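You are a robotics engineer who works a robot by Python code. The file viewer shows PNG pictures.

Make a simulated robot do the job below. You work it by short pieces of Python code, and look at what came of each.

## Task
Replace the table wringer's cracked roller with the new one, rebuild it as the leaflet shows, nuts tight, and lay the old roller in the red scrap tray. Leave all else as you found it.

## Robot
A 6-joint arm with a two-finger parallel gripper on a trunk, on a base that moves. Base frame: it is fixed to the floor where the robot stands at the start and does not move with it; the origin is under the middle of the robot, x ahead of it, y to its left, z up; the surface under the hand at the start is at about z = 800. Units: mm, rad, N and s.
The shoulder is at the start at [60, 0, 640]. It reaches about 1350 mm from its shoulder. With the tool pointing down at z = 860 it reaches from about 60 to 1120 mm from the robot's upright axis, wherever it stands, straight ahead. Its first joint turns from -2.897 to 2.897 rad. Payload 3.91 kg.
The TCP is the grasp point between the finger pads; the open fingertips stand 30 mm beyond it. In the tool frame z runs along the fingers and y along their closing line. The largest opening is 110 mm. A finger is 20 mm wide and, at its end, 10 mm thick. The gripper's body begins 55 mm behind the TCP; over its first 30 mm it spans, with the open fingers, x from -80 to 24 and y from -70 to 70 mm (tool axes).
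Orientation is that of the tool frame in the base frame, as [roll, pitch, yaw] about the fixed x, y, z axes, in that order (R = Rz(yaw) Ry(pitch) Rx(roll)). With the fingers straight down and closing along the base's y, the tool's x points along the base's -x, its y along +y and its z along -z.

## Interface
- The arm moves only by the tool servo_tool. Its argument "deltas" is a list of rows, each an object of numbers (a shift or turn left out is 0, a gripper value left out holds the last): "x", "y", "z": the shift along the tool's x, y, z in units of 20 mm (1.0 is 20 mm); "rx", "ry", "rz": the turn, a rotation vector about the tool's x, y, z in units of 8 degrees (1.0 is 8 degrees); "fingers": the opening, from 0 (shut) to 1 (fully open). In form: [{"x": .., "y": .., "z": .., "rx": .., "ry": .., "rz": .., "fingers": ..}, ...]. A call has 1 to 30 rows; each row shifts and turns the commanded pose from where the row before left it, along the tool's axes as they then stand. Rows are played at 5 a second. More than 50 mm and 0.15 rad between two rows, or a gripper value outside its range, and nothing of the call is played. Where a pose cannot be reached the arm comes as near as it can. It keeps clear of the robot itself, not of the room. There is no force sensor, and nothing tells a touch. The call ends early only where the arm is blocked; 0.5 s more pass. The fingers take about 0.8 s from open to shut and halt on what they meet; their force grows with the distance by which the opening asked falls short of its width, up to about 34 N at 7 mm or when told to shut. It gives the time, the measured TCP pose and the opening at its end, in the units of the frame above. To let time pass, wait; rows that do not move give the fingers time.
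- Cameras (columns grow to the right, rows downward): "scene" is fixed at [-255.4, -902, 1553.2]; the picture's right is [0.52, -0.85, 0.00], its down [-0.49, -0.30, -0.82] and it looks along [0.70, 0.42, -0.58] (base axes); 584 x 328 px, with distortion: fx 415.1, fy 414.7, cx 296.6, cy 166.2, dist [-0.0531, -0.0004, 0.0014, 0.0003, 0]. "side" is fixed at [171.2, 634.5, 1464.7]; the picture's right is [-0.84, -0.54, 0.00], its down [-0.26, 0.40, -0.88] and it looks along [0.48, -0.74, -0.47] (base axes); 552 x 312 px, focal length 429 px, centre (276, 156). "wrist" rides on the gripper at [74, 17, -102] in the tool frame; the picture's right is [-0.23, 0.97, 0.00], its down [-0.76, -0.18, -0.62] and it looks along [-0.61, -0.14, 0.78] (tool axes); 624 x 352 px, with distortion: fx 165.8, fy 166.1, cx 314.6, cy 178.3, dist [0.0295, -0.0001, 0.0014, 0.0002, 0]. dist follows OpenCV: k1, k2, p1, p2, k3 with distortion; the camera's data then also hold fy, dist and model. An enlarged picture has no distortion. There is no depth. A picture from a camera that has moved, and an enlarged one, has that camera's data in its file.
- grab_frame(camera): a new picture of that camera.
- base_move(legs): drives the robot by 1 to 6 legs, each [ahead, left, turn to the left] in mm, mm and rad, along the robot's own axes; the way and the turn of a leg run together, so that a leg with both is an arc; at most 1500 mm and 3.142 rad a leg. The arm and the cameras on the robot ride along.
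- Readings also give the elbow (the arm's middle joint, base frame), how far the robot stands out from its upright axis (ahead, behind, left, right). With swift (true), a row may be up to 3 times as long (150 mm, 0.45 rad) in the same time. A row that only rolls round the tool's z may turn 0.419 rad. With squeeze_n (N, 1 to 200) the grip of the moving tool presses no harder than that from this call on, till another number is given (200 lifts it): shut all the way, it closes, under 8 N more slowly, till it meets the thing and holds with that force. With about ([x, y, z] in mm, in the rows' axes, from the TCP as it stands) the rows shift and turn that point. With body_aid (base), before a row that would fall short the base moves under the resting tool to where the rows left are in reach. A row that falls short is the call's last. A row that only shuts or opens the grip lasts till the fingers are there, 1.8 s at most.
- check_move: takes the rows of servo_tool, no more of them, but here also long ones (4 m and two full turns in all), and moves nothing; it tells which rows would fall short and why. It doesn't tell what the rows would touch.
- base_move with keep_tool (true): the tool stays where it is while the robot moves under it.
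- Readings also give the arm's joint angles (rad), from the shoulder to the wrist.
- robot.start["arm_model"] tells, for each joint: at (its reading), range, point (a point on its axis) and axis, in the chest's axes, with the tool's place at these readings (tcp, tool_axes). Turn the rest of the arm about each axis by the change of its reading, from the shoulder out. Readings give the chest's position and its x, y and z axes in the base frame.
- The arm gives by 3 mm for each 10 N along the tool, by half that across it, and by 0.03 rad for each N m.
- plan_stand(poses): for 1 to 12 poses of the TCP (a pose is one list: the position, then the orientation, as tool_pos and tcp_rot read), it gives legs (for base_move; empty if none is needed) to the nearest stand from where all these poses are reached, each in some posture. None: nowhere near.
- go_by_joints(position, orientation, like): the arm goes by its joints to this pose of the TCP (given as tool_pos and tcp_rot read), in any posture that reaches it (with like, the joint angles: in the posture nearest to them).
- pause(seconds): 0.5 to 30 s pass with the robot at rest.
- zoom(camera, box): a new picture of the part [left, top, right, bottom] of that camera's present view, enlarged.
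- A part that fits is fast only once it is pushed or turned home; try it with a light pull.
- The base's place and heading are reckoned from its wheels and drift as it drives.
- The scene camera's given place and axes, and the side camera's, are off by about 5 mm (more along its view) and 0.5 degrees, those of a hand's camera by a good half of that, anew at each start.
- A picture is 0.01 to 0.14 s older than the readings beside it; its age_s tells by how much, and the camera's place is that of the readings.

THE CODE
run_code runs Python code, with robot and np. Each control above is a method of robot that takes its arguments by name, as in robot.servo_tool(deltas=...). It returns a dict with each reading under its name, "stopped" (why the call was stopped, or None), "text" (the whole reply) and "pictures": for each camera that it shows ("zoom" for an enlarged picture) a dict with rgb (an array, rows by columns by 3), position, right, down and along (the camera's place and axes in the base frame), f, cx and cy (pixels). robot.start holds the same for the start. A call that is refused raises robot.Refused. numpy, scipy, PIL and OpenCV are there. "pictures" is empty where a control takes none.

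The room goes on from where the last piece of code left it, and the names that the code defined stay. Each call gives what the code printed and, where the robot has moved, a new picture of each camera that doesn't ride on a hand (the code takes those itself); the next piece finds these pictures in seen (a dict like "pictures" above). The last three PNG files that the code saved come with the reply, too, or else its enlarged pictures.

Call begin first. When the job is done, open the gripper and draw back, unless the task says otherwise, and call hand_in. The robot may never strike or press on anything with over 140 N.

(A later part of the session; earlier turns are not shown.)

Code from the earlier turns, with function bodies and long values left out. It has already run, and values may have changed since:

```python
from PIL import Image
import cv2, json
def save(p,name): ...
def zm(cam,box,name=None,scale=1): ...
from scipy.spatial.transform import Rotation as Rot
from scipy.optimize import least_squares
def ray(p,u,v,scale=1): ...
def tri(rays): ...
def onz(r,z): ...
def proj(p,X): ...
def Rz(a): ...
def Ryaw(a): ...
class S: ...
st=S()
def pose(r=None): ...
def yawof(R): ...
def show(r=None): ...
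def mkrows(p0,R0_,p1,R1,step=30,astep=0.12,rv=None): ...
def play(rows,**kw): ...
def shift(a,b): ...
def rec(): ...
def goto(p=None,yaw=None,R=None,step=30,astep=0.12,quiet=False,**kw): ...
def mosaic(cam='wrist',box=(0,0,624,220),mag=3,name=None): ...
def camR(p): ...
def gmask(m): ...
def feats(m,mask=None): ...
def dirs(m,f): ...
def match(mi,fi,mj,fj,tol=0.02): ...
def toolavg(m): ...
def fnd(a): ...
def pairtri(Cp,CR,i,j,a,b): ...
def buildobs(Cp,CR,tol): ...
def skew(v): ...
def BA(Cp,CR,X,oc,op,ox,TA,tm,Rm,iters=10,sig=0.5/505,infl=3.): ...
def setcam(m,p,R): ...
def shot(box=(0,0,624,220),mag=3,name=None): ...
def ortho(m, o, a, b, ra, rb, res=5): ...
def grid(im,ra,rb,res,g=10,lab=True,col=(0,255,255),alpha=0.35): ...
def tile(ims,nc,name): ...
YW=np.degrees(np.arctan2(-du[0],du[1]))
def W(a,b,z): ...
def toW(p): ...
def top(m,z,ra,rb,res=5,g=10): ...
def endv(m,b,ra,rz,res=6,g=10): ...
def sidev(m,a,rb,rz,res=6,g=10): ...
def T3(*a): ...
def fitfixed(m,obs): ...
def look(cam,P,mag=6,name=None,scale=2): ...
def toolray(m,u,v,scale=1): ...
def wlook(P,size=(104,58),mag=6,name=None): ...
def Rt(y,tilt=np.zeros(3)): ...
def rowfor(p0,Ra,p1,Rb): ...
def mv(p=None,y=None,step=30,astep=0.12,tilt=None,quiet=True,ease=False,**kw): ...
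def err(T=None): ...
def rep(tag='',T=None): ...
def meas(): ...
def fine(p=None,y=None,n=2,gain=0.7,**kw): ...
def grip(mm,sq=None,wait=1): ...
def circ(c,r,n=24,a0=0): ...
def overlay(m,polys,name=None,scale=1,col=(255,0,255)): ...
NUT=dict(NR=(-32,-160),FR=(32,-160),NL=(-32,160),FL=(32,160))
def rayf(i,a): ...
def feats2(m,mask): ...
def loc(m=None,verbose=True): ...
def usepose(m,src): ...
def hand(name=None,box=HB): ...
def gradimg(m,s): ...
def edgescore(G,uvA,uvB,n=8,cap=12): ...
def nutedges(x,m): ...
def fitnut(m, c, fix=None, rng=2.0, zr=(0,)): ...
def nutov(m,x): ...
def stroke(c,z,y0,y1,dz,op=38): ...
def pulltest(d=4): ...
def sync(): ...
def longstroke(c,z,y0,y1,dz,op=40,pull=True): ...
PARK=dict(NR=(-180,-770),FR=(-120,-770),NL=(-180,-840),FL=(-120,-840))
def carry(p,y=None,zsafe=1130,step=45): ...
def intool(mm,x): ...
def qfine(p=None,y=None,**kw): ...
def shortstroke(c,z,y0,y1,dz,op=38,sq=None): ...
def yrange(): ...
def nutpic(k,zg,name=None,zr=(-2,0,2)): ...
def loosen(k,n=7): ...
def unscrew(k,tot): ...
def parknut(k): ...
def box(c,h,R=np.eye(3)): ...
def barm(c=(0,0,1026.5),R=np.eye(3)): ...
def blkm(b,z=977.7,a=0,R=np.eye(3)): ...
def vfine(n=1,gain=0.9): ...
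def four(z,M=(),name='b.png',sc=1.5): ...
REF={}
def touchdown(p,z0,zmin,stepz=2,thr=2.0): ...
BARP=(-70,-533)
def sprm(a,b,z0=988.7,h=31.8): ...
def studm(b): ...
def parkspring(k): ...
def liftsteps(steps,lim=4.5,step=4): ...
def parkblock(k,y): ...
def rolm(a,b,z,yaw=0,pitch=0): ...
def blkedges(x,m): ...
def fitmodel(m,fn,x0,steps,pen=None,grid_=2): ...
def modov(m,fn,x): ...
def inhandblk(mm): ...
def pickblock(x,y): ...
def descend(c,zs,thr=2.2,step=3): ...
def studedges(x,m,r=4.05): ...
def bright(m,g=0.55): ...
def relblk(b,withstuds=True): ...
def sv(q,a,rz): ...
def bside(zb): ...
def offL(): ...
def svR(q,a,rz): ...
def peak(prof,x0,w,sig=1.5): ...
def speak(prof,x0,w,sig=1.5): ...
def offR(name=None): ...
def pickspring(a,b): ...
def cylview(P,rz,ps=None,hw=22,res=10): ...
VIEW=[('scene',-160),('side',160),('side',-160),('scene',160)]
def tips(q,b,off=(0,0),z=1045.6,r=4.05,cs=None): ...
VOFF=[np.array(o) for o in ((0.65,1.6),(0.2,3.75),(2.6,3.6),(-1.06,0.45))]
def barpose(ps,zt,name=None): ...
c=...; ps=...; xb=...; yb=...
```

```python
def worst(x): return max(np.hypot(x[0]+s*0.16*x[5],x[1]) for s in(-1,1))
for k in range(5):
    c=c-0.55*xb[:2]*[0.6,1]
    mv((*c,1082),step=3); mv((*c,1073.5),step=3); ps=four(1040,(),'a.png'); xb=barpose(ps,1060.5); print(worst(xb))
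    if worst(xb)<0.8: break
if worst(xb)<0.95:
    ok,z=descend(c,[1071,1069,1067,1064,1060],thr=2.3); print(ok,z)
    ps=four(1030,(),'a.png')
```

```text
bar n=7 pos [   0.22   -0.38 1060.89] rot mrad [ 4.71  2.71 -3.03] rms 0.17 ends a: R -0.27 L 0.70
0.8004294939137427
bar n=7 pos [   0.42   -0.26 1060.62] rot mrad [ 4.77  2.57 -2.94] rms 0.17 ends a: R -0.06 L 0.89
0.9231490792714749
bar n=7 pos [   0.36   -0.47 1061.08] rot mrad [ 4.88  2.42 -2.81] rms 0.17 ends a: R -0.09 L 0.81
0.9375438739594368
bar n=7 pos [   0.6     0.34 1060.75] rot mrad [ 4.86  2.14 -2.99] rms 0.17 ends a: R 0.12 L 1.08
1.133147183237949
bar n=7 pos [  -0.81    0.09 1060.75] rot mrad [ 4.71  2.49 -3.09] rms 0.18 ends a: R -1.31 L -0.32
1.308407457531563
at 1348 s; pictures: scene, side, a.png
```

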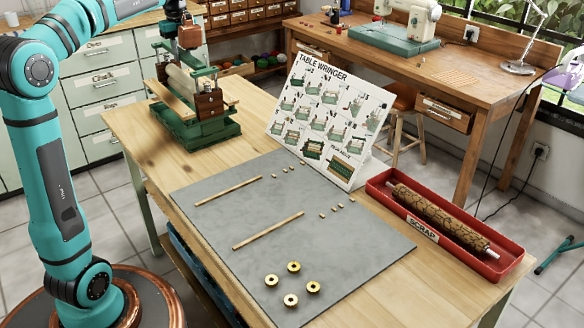

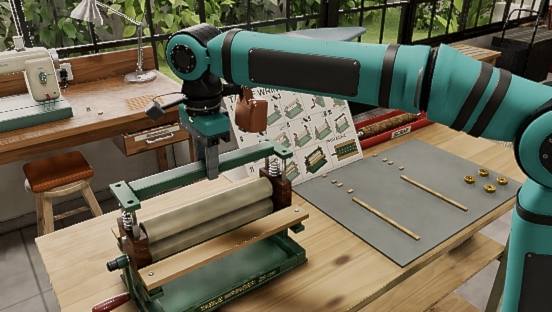

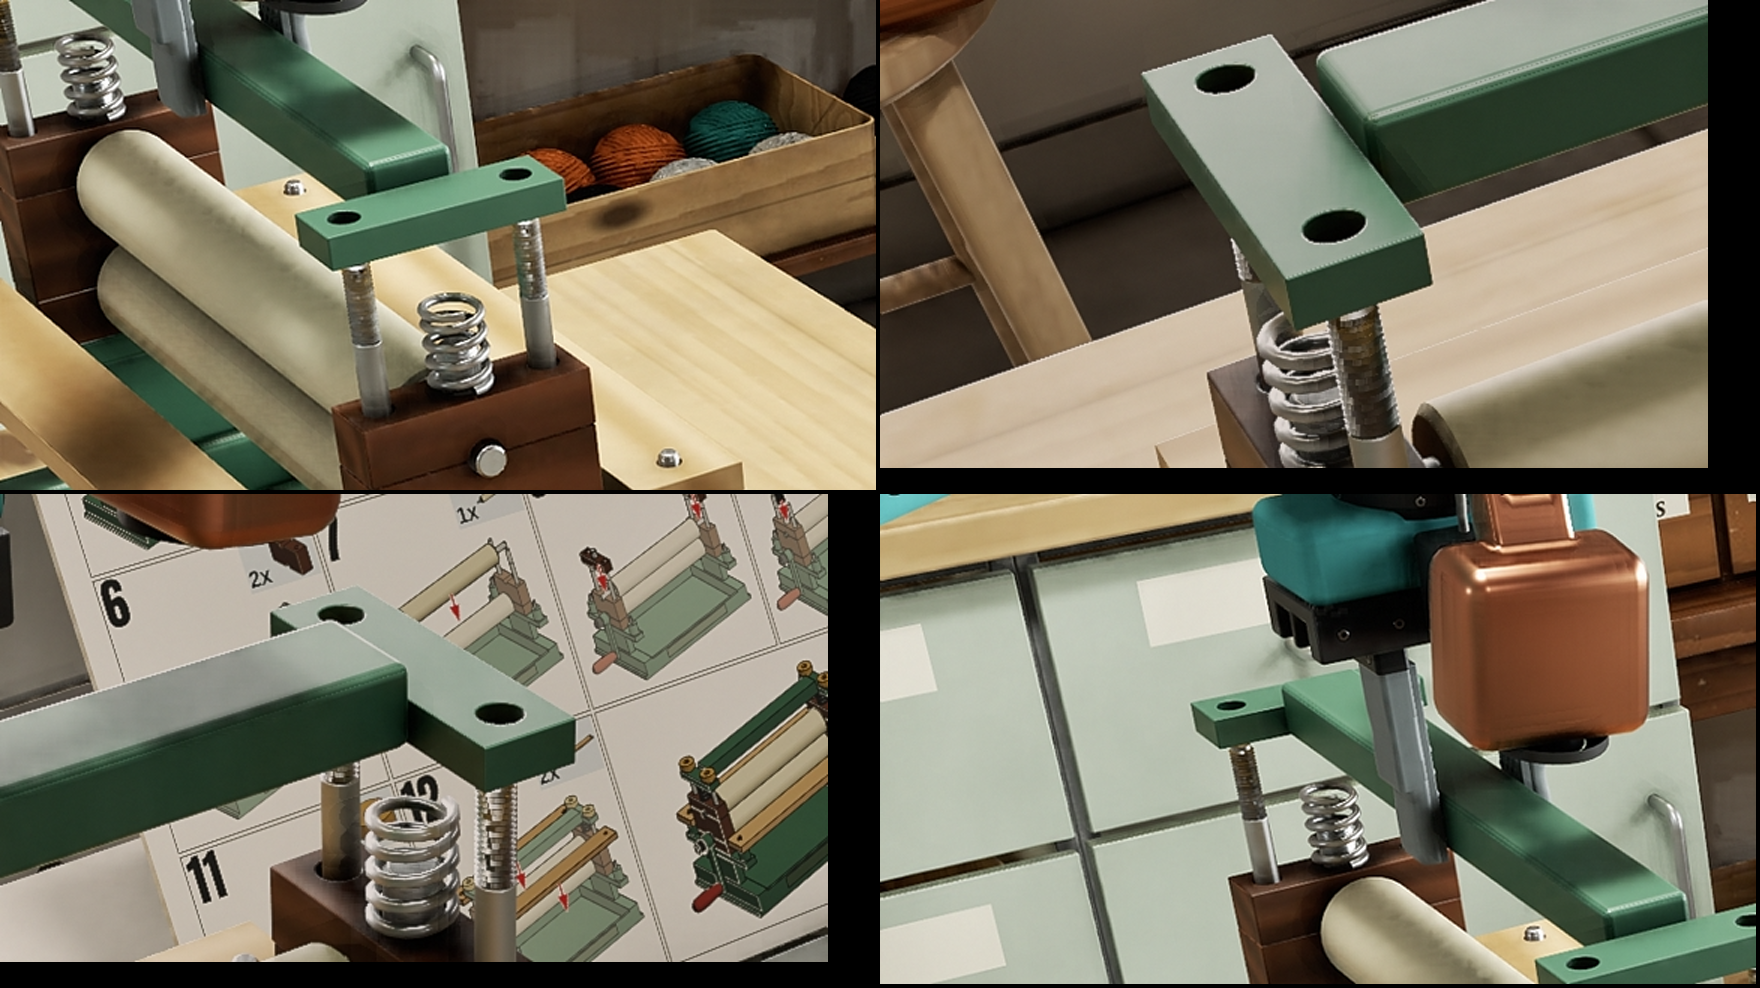

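```python
for k in range(6):
    c=c-0.5*xb[:2]
    mv((*c,1082),step=3); mv((*c,1073.5),step=3); ps=four(1040,(),'a.png'); xb=barpose(ps,1060.5); print(worst(xb))
    if worst(xb)<1.0: break
if worst(xb)<1.0:
    ok,z=descend(c,[1071,1069,1067,1064,1060],thr=2.3); print(ok,z)
    ps=four(1030,(),'a.png')
```

```text
bar n=7 pos [   0.15   -0.22 1060.3 ] rot mrad [ 4.71  2.63 -3.  ] rms 0.17 ends a: R -0.33 L 0.63
0.6684936002546088
  z 1071.0 lag 0.7 xy [-0.5  -0.63] rot [ 5.83 -0.57 -2.2 ] open 31.9
  z 1069.0 lag 0.9 xy [ 0.69 -0.05] rot [ 4.19 -0.19  3.3 ] open 31.9
  z 1067.0 lag 1.6 xy [-0.24 -0.4 ] rot [ 2.91 -0.96  6.26] open 31.9
  z 1064.0 lag 1.5 xy [0.27 1.79] rot [ 2.55 -0.71  7.8 ] open 31.9
  z 1060.0 lag 0.8 xy [0.58 0.43] rot [ 1.25 -0.84  6.4 ] open 31.9
True 1061.3972600326076
at 1353 s; pictures: scene, side, a.png
```

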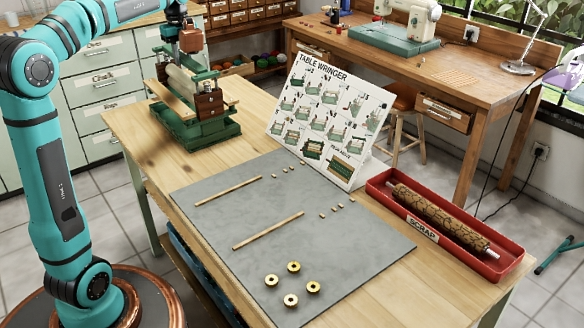

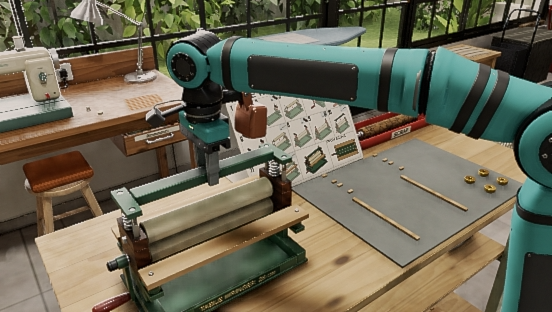

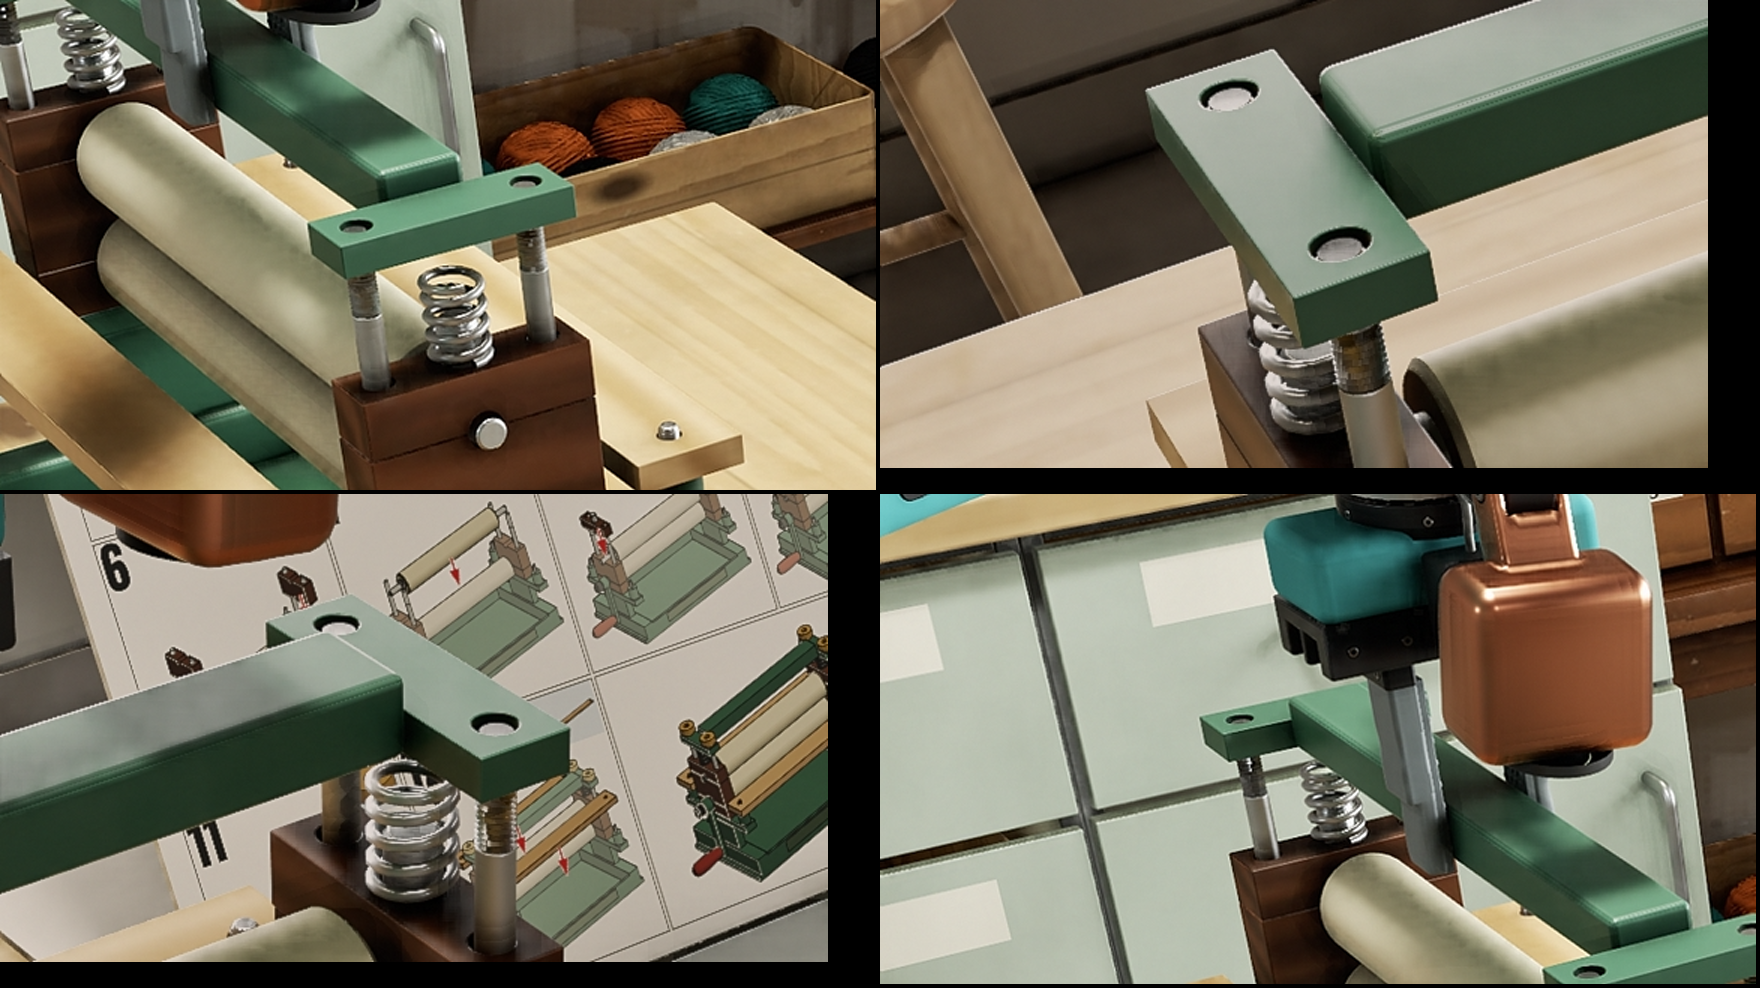

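```python
ok,z=descend(c,[1056,1053,1050,1048,1046,1044.5,1043],thr=2.3); print(ok,z)
ps=four(1020,(),'a.png')
tile([cv2.addWeighted(ps[i]['rgb'],.5,REF['bar0'][0][i]['rgb'],.5,0) for i in range(4)],2,'b.png')
```

```text
z 1056.0 lag 0.9 xy [0.98 0.76] rot [0.89 0.32 3.52] open 31.9
  z 1053.0 lag -0.2 xy [0.32 1.95] rot [ 3.81 -1.13  6.53] open 31.9
  z 1050.0 lag -0.2 xy [0.23 1.09] rot [ 3.35 -1.79  5.97] open 31.9
  z 1048.0 lag 0.4 xy [0.24 0.85] rot [ 2.78 -0.91  6.76] open 31.9
  z 1046.0 lag 0.3 xy [-0.84  0.04] rot [ 2.33 -0.85  3.64] open 31.9
  z 1044.5 lag 1.8 xy [-0.74  0.01] rot [ 2.49 -0.97  4.49] open 31.9
  z 1043.0 lag 2.8 xy [0.86 0.87] rot [ 4.01 -2.7   5.74] open 31.9
False 1047.1802547536133
at 1357 s; pictures: scene, side, a.png, b.png
```

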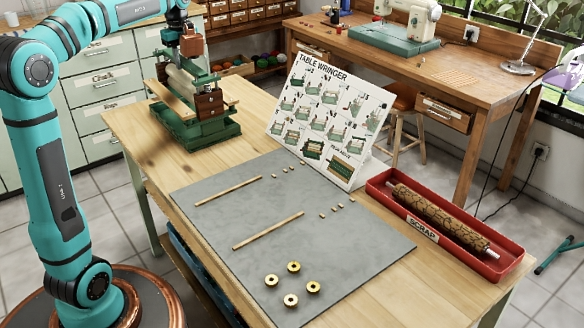

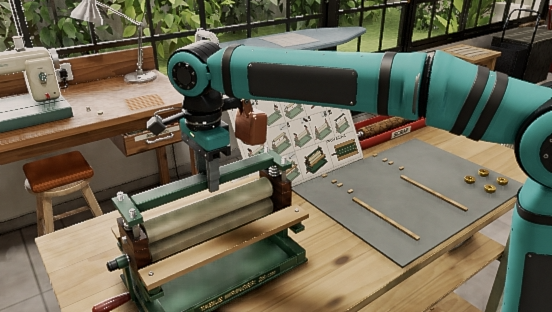

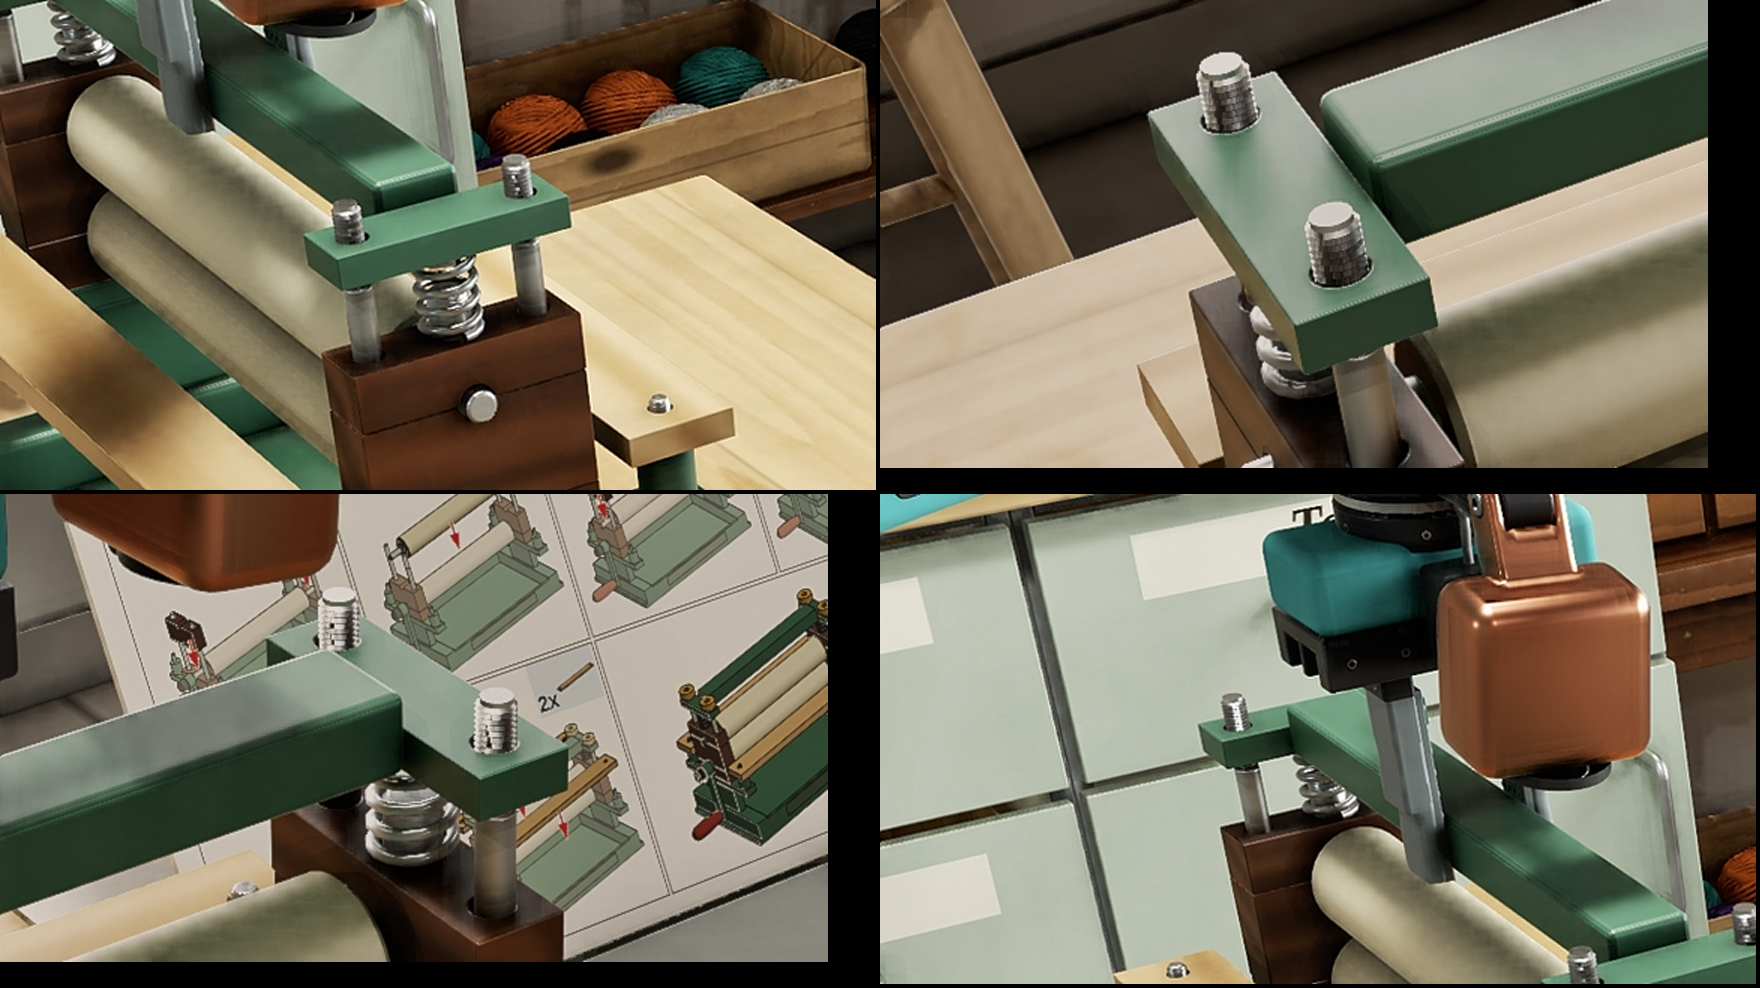

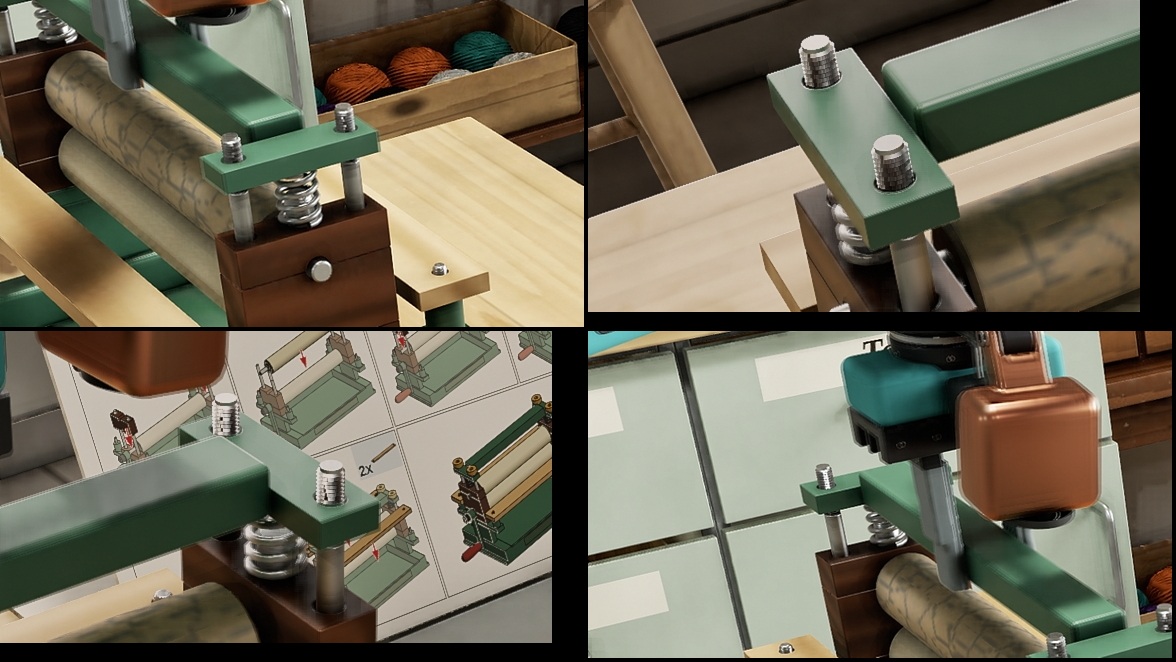

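```python
import inspect
mv((*c,1045.5),step=2); grip(38); grip(54); sync(); mv((0,0,1100),step=12)
rep()
```

```text
tgt [   0.    0. 1100.] y -90.1 err [ 1.21 -1.82  0.8 ] mrad [ 3.   -1.59  4.35] open 53.6 j6 2.11
at 1361 s; pictures: scene, side
```

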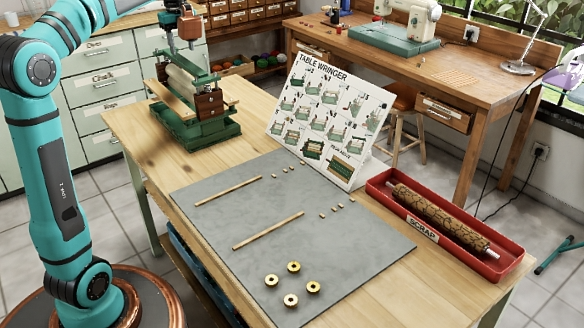

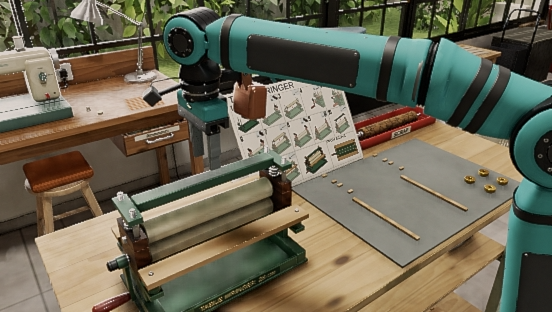

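```python
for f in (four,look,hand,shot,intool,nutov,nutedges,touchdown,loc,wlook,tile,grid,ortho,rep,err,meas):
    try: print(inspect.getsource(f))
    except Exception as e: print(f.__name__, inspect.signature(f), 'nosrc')
print(list(REF.keys()) if hasattr(REF,'keys') else len(REF)); print(PARK, st.inh, st.bp, st.br)
four(1030,None,'a.png')
```

```text
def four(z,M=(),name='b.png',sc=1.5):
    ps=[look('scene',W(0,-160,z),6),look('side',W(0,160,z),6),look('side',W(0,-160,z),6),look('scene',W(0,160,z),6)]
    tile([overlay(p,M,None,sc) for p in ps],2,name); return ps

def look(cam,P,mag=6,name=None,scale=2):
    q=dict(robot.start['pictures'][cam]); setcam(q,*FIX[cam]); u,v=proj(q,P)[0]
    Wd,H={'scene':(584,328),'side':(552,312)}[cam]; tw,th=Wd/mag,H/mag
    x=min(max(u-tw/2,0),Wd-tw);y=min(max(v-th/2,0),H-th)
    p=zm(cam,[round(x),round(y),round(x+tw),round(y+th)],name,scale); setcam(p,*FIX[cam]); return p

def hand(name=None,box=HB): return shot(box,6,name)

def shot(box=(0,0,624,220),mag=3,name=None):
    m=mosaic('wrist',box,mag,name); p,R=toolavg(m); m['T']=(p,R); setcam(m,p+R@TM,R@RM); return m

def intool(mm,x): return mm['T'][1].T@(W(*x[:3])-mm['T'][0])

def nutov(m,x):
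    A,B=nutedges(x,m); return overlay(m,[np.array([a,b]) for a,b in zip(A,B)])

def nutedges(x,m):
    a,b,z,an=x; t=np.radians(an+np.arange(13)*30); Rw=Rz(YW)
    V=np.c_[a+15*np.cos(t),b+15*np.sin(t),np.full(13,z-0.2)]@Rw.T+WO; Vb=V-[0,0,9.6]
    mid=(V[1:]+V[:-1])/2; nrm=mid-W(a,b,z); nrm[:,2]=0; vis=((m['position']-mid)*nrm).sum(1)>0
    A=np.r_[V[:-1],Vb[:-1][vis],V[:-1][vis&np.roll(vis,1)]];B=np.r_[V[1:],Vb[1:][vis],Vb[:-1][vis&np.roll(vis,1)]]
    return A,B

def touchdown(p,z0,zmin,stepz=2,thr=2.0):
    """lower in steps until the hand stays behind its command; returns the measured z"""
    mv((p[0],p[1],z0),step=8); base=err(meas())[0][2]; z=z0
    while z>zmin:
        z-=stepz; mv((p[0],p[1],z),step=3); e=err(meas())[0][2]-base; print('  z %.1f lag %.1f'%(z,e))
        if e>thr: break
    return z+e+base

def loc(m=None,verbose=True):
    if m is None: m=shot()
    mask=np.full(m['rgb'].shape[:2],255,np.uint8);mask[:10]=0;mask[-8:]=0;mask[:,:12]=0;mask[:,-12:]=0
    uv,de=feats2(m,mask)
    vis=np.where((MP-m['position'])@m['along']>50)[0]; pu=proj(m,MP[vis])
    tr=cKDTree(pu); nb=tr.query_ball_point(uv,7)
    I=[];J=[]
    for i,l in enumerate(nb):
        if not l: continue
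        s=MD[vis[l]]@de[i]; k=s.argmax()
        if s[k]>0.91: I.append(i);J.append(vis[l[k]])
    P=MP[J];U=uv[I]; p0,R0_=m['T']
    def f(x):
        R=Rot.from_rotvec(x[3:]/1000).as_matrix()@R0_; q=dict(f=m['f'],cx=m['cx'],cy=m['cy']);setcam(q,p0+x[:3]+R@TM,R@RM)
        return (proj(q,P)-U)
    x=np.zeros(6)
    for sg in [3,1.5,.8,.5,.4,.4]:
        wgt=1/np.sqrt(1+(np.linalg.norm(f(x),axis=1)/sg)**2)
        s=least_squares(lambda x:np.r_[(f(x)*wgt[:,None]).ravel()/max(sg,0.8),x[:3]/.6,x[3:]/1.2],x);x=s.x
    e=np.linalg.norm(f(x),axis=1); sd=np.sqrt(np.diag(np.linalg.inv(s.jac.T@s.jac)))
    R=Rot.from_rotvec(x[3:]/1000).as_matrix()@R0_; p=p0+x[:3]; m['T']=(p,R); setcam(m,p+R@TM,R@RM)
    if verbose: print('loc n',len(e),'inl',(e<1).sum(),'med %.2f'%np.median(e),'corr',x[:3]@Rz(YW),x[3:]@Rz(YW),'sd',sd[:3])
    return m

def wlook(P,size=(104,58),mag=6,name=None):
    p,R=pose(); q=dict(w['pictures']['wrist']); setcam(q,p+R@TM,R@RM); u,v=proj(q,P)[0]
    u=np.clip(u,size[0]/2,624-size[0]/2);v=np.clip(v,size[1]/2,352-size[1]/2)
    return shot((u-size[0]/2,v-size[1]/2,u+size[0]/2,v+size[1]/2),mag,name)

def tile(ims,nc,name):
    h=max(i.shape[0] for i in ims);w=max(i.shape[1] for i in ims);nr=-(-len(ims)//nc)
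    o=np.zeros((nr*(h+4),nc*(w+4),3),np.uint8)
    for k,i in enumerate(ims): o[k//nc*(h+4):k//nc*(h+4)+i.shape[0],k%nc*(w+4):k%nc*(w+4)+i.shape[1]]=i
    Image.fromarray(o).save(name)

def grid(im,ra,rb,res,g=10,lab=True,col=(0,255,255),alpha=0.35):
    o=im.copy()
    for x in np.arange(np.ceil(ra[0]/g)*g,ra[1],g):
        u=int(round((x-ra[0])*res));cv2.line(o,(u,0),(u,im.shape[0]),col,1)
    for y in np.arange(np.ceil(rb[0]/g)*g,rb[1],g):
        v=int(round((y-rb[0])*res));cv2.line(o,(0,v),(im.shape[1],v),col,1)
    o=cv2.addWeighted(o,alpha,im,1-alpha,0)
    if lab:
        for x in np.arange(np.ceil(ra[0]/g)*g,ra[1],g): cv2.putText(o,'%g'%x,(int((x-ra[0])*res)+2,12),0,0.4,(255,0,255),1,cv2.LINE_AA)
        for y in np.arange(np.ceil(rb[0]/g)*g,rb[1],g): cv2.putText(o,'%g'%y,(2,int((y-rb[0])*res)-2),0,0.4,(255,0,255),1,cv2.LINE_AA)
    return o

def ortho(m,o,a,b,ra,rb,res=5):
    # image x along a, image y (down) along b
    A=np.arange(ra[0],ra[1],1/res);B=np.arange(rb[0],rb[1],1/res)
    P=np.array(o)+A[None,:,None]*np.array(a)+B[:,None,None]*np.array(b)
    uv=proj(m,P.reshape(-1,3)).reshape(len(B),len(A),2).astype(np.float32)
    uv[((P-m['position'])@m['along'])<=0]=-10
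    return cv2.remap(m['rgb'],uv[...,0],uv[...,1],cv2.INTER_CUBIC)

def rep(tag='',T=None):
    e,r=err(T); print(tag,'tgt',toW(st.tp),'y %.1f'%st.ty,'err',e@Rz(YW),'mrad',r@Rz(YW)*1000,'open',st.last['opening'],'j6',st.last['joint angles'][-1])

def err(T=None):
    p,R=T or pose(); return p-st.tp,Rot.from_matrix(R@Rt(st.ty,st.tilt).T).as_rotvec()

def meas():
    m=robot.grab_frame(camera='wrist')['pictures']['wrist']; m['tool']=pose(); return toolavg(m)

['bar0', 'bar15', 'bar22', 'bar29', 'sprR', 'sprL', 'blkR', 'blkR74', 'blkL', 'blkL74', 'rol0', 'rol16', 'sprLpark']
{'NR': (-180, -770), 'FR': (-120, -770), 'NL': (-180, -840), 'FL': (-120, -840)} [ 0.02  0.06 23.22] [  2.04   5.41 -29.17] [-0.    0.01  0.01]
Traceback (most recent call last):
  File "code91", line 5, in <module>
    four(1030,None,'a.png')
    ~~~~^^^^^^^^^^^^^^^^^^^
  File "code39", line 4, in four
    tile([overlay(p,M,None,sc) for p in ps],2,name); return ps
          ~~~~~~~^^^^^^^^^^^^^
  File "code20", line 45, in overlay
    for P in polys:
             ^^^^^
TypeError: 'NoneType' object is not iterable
at 1361 s; pictures: 2329_zoom.png, 2330_zoom.png, 2331_zoom.png
```

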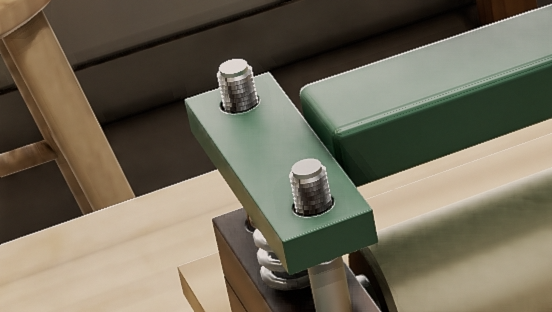

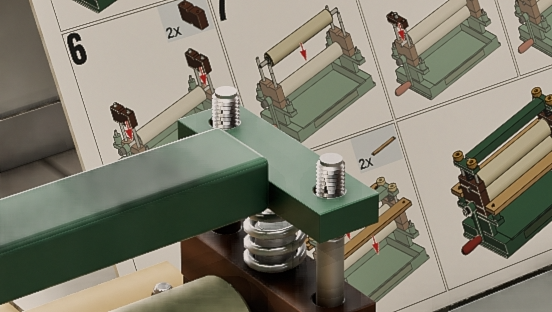

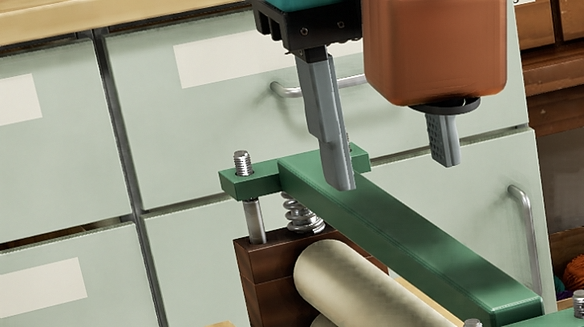

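```python
four(1035,barm() if False else (),'a.png',1.3)
PK={'NR':(-180.6,-770.8),'FR':(-120.3,-770.6),'NL':(-179.3,-838.4),'FL':(-119.5,-840.2)}
carry((*PK['NR'],880),0); grip(42); mv((*PK['NR'],862),step=10); fine(n=2)
mm=hand(); x,s=fitnut(mm,(*PK['NR'],823),None,2,(-2,0,2)); print(x,s,intool(mm,x)); Image.fromarray(nutov(mm,x)).save('b.png')
```

```text
fine tgt [-180.6 -770.8  862. ] y 0.0 err [1.06 0.5  0.59] mrad [ 3.59 -2.01 -0.1 ] open 41.5 j6 -0.909
[-180.73 -770.49  824.47    7.59] 0.6999418057425368 [ 1.27 -0.32 38.12]
at 1375 s; pictures: scene, side, a.png, b.png
```

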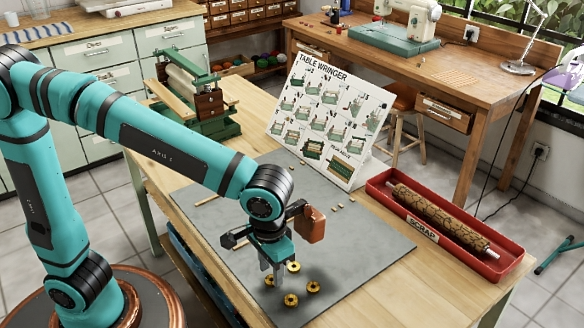

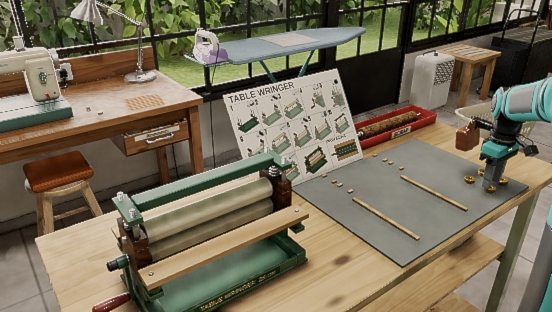

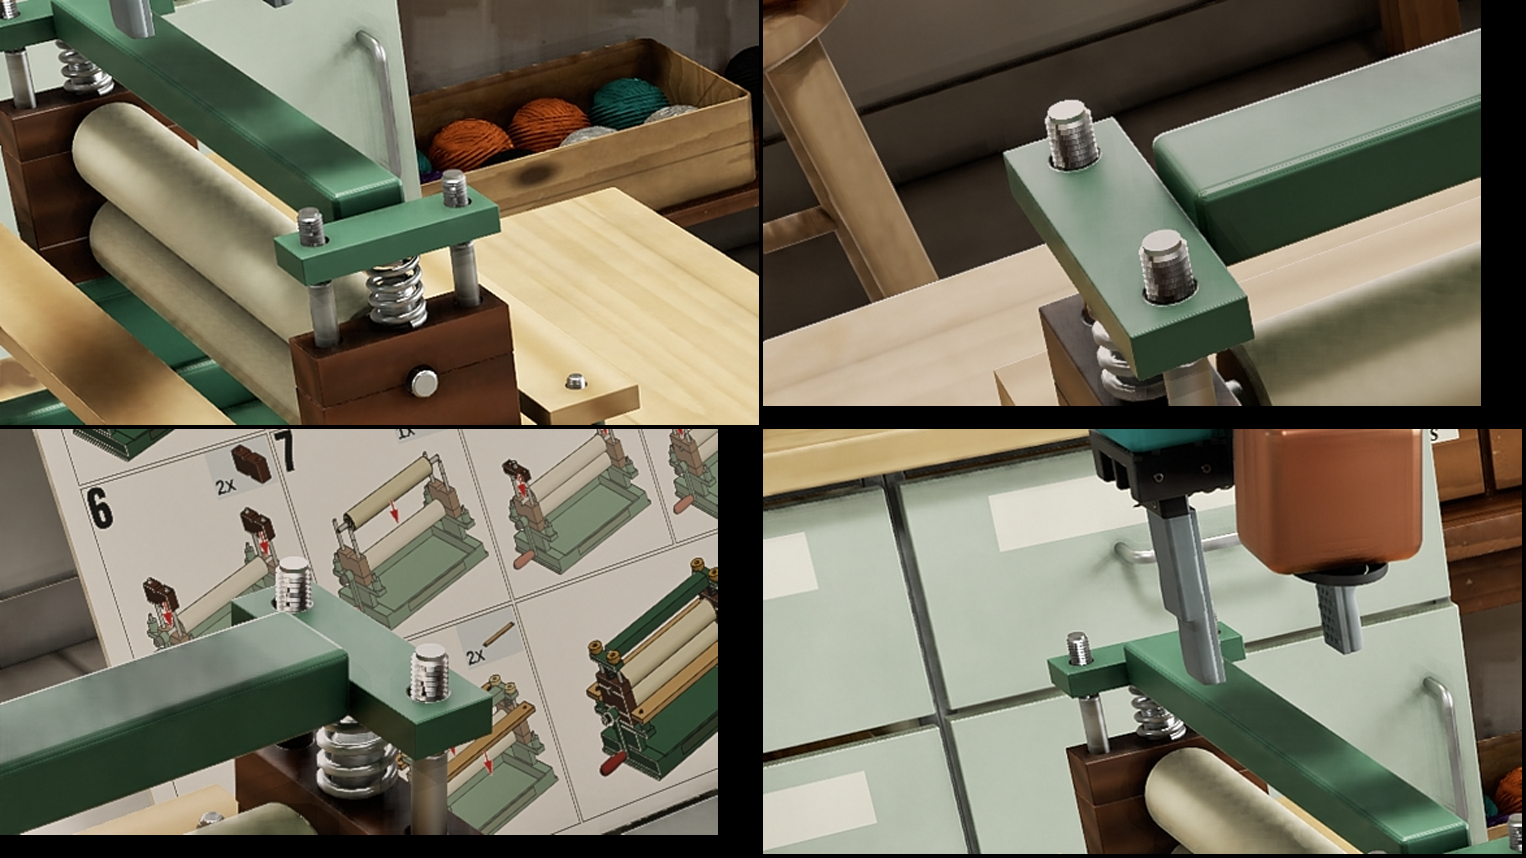

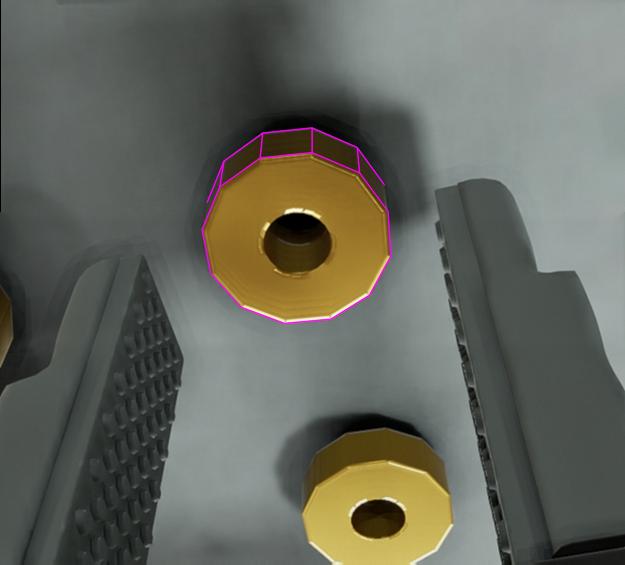

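```python
def picknut(k,x=None):
    if x is None:
        carry((*PK[k],880),0); grip(42); mv((*PK[k],862),step=10); fine(n=2)
        mm=hand(); x,s=fitnut(mm,(*PK[k],823),None,2,(-2,0,2)); print('on mat',x,s)
    ya=x[3]-15; cc=(x[0],x[1])
    mv((*cc,858),ya+90,astep=0.14); fine((*cc,846.0),n=2,step=6)
    print('grip1',grip(0,sq=8,wait=3)); grip(40); 
    mv(None,ya,astep=0.12); rep('turned',meas())
    print('grip2',grip(0,sq=8,wait=3),grip(0,sq=200,wait=2))
    mv((*cc,870),step=8); mm=hand(); x,s=fitnut(mm,toW(mm['T'][0])-[0,0,23],None,1,(-2,0,2)); st.inh=intool(mm,x); print('in tool',st.inh,s,'an',x[3],'y',ya,st.last['opening'])
    Image.fromarray(nutov(mm,x)).save('b.png')
picknut('NR',x)
```

```text
fine tgt [-180.73 -770.49  846.  ] y 82.6 err [0.4  0.97 0.33] mrad [-3.81 -0.71 -4.24] open 41.5 j6 -2.342
grip1 28.6
turned tgt [-180.73 -770.49  846.  ] y -7.4 err [ 2.05  0.73 -0.98] mrad [-2.53 -1.07 -6.22] open 39.7 j6 -0.77
grip2 28.4 27.8
in tool [-0.91 -0.48 24.15] 0.6410439287861152 an 8.039532627315324 y -7.41423184246448 27.8
at 1389 s; pictures: scene, side, b.png
```

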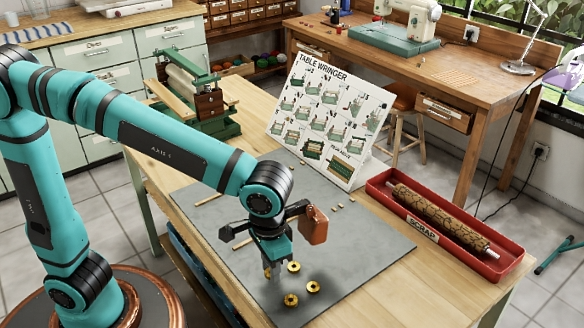

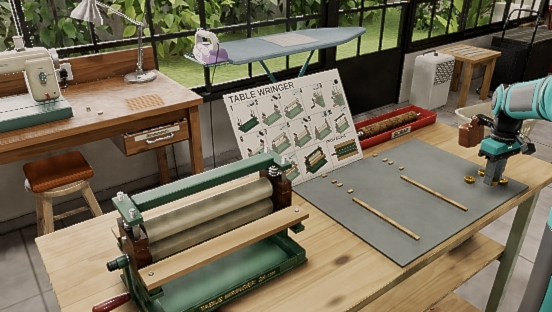

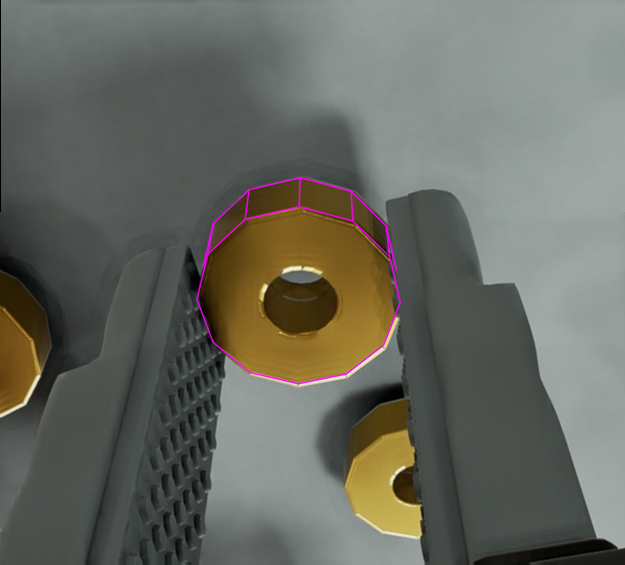

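```python
c=np.array(NUT['NR'],float)
carry((*c,1110),60); y0,y1=yrange(); print(y0,y1)
mv(None,y1,astep=0.14); fine((*c,1088),n=2,step=8)
ims=cylview((*c,1050),(1028,1072)); ims.append(hand()['rgb']); tile(ims,3,'a.png')
```

```text
-138 172
fine tgt [ -32. -160. 1088.] y 172.0 err [ 0.13 -1.02 -0.74] mrad [-1.96 -0.27  0.38] open 27.2 j6 -2.688
scene right = [ 0.93 -0.38]
side right = [-0.6 -0.8]
at 1403 s; pictures: scene, side, a.png
```

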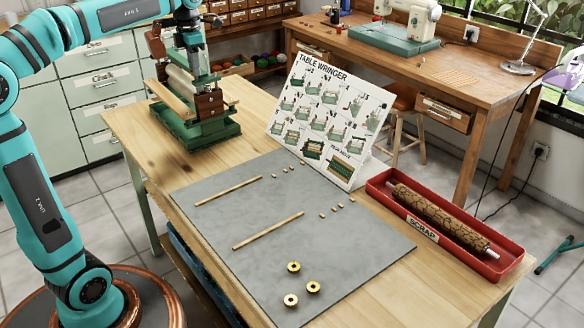

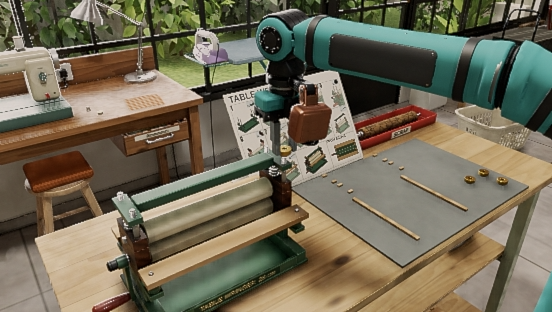

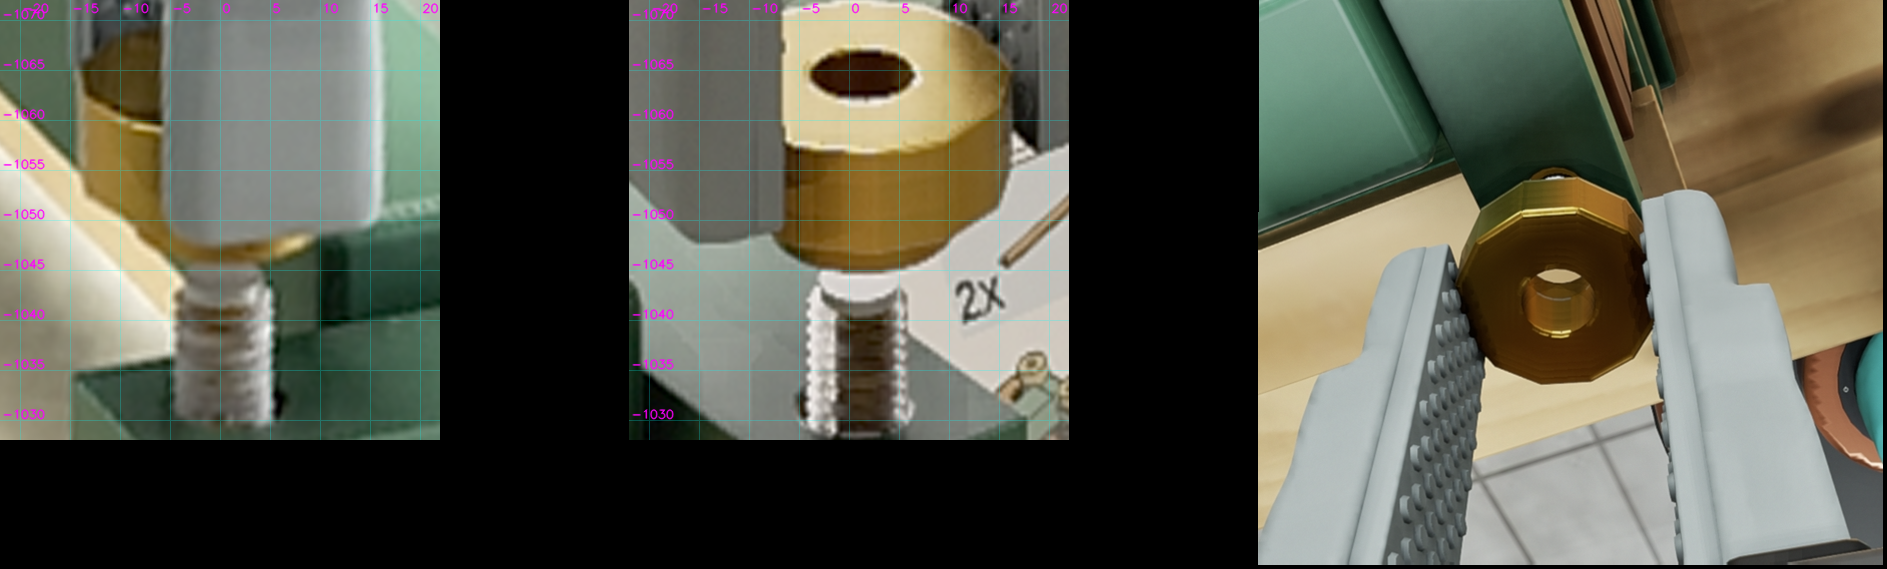

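```python
st.bp=st.bp+Rz(YW)@np.array([0.2,-0.6,0])
ok,z=descend(c,[1085,1083,1081,1079,1077.5,1076,1074.5],thr=1.8); print(ok,z)
ims=cylview((*c,1050),(1028,1072)); ims.append(hand()['rgb']); tile(ims,3,'a.png')
```

```text
z 1085.0 lag -0.1 xy [-0.21  0.88] rot [-2.49 -0.51 -0.54] open 27.2
  z 1083.0 lag 0.6 xy [-0.12  1.15] rot [-2.32  0.68 -0.05] open 27.2
  z 1081.0 lag -0.0 xy [-0.04  0.59] rot [-4.04  0.38  0.28] open 27.2
  z 1079.0 lag 0.6 xy [0.42 0.48] rot [-4.94  0.58 -0.26] open 27.2
  z 1077.5 lag -0.5 xy [0.26 0.43] rot [-6.51  1.17  0.32] open 27.2
  z 1076.0 lag -0.4 xy [-0.01  0.37] rot [-3.09  0.59  0.93] open 27.2
  z 1074.5 lag 1.1 xy [-0.04  0.36] rot [-4.58 -0.48  0.96] open 27.2
True 1074.8212290109127
scene right = [ 0.93 -0.38]
side right = [-0.6 -0.8]
at 1408 s; pictures: scene, side, a.png
```

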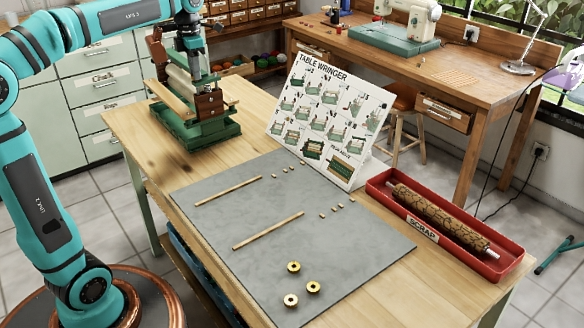

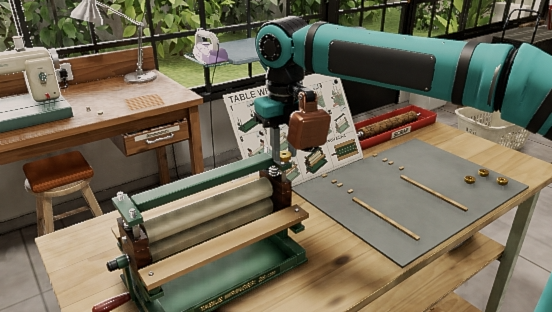

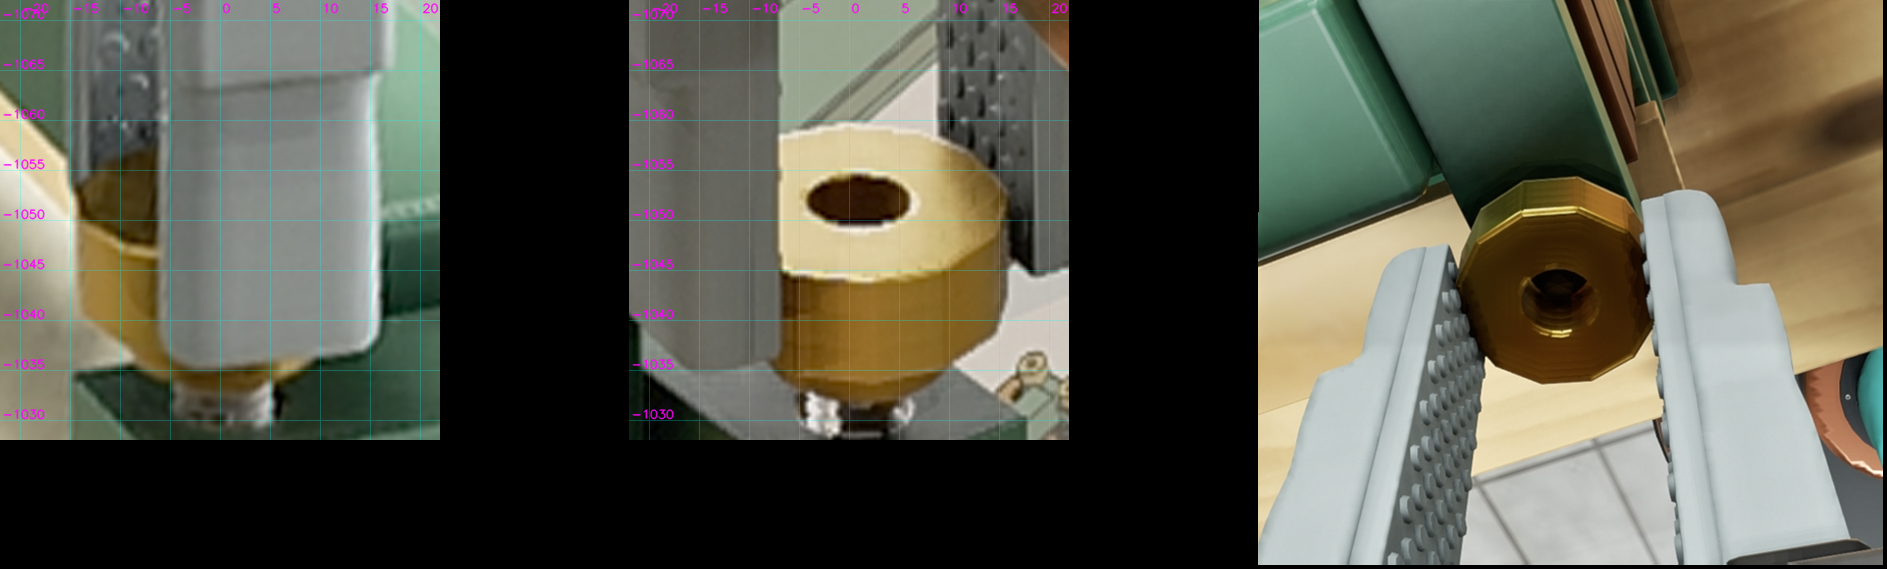

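```python
mv((*c,1075.5),step=3); grip(38); sync(); mv((*c,1081),step=4); fine((*c,1077.5),n=1,step=3)
print(grip(0,wait=1)); mv((*c,1076.3),step=3); rep('pre',meas())
for yy,zz in ((90,1076.0),(0,1075.6),(-70,1075.3),(-138,1075.0)):
    mv((*c,zz),yy,astep=0.1); rep('t',meas())
print(pulltest(4))
ims=cylview((*c,1050),(1028,1072)); ims.append(hand()['rgb']); tile(ims,3,'a.png')
```

```text
fine tgt [ -32.  -160.  1077.5] y 172.0 err [-0.45  0.29 -1.39] mrad [ 2.08 -2.07 -0.5 ] open 38.4 j6 -2.688
27.1
pre tgt [ -32.  -160.  1076.3] y 172.0 err [-0.54 -0.14 -0.16] mrad [ 0.52 -1.9  -0.58] open 27.1 j6 -2.688
t tgt [ -32. -160. 1076.] y 90.0 err [-0.34 -0.31  0.09] mrad [-0.22  0.27  2.62] open 27.1 j6 -1.26
t tgt [ -32.  -160.  1075.6] y 0.0 err [-0.41  0.97 -0.64] mrad [-3.84  4.66  3.18] open 27.1 j6 0.311
t tgt [ -32.  -160.  1075.3] y -70.0 err [-0.33  1.   -0.37] mrad [-3.72  2.37  9.02] open 27.1 j6 1.529
t tgt [ -32. -160. 1075.] y -138.0 err [-0.01  0.81 -0.84] mrad [-2.53  3.36  4.57] open 27.1 j6 2.719
(False, 0.0)
scene right = [ 0.93 -0.38]
side right = [-0.6 -0.8]
at 1427 s; pictures: scene, side, a.png
```

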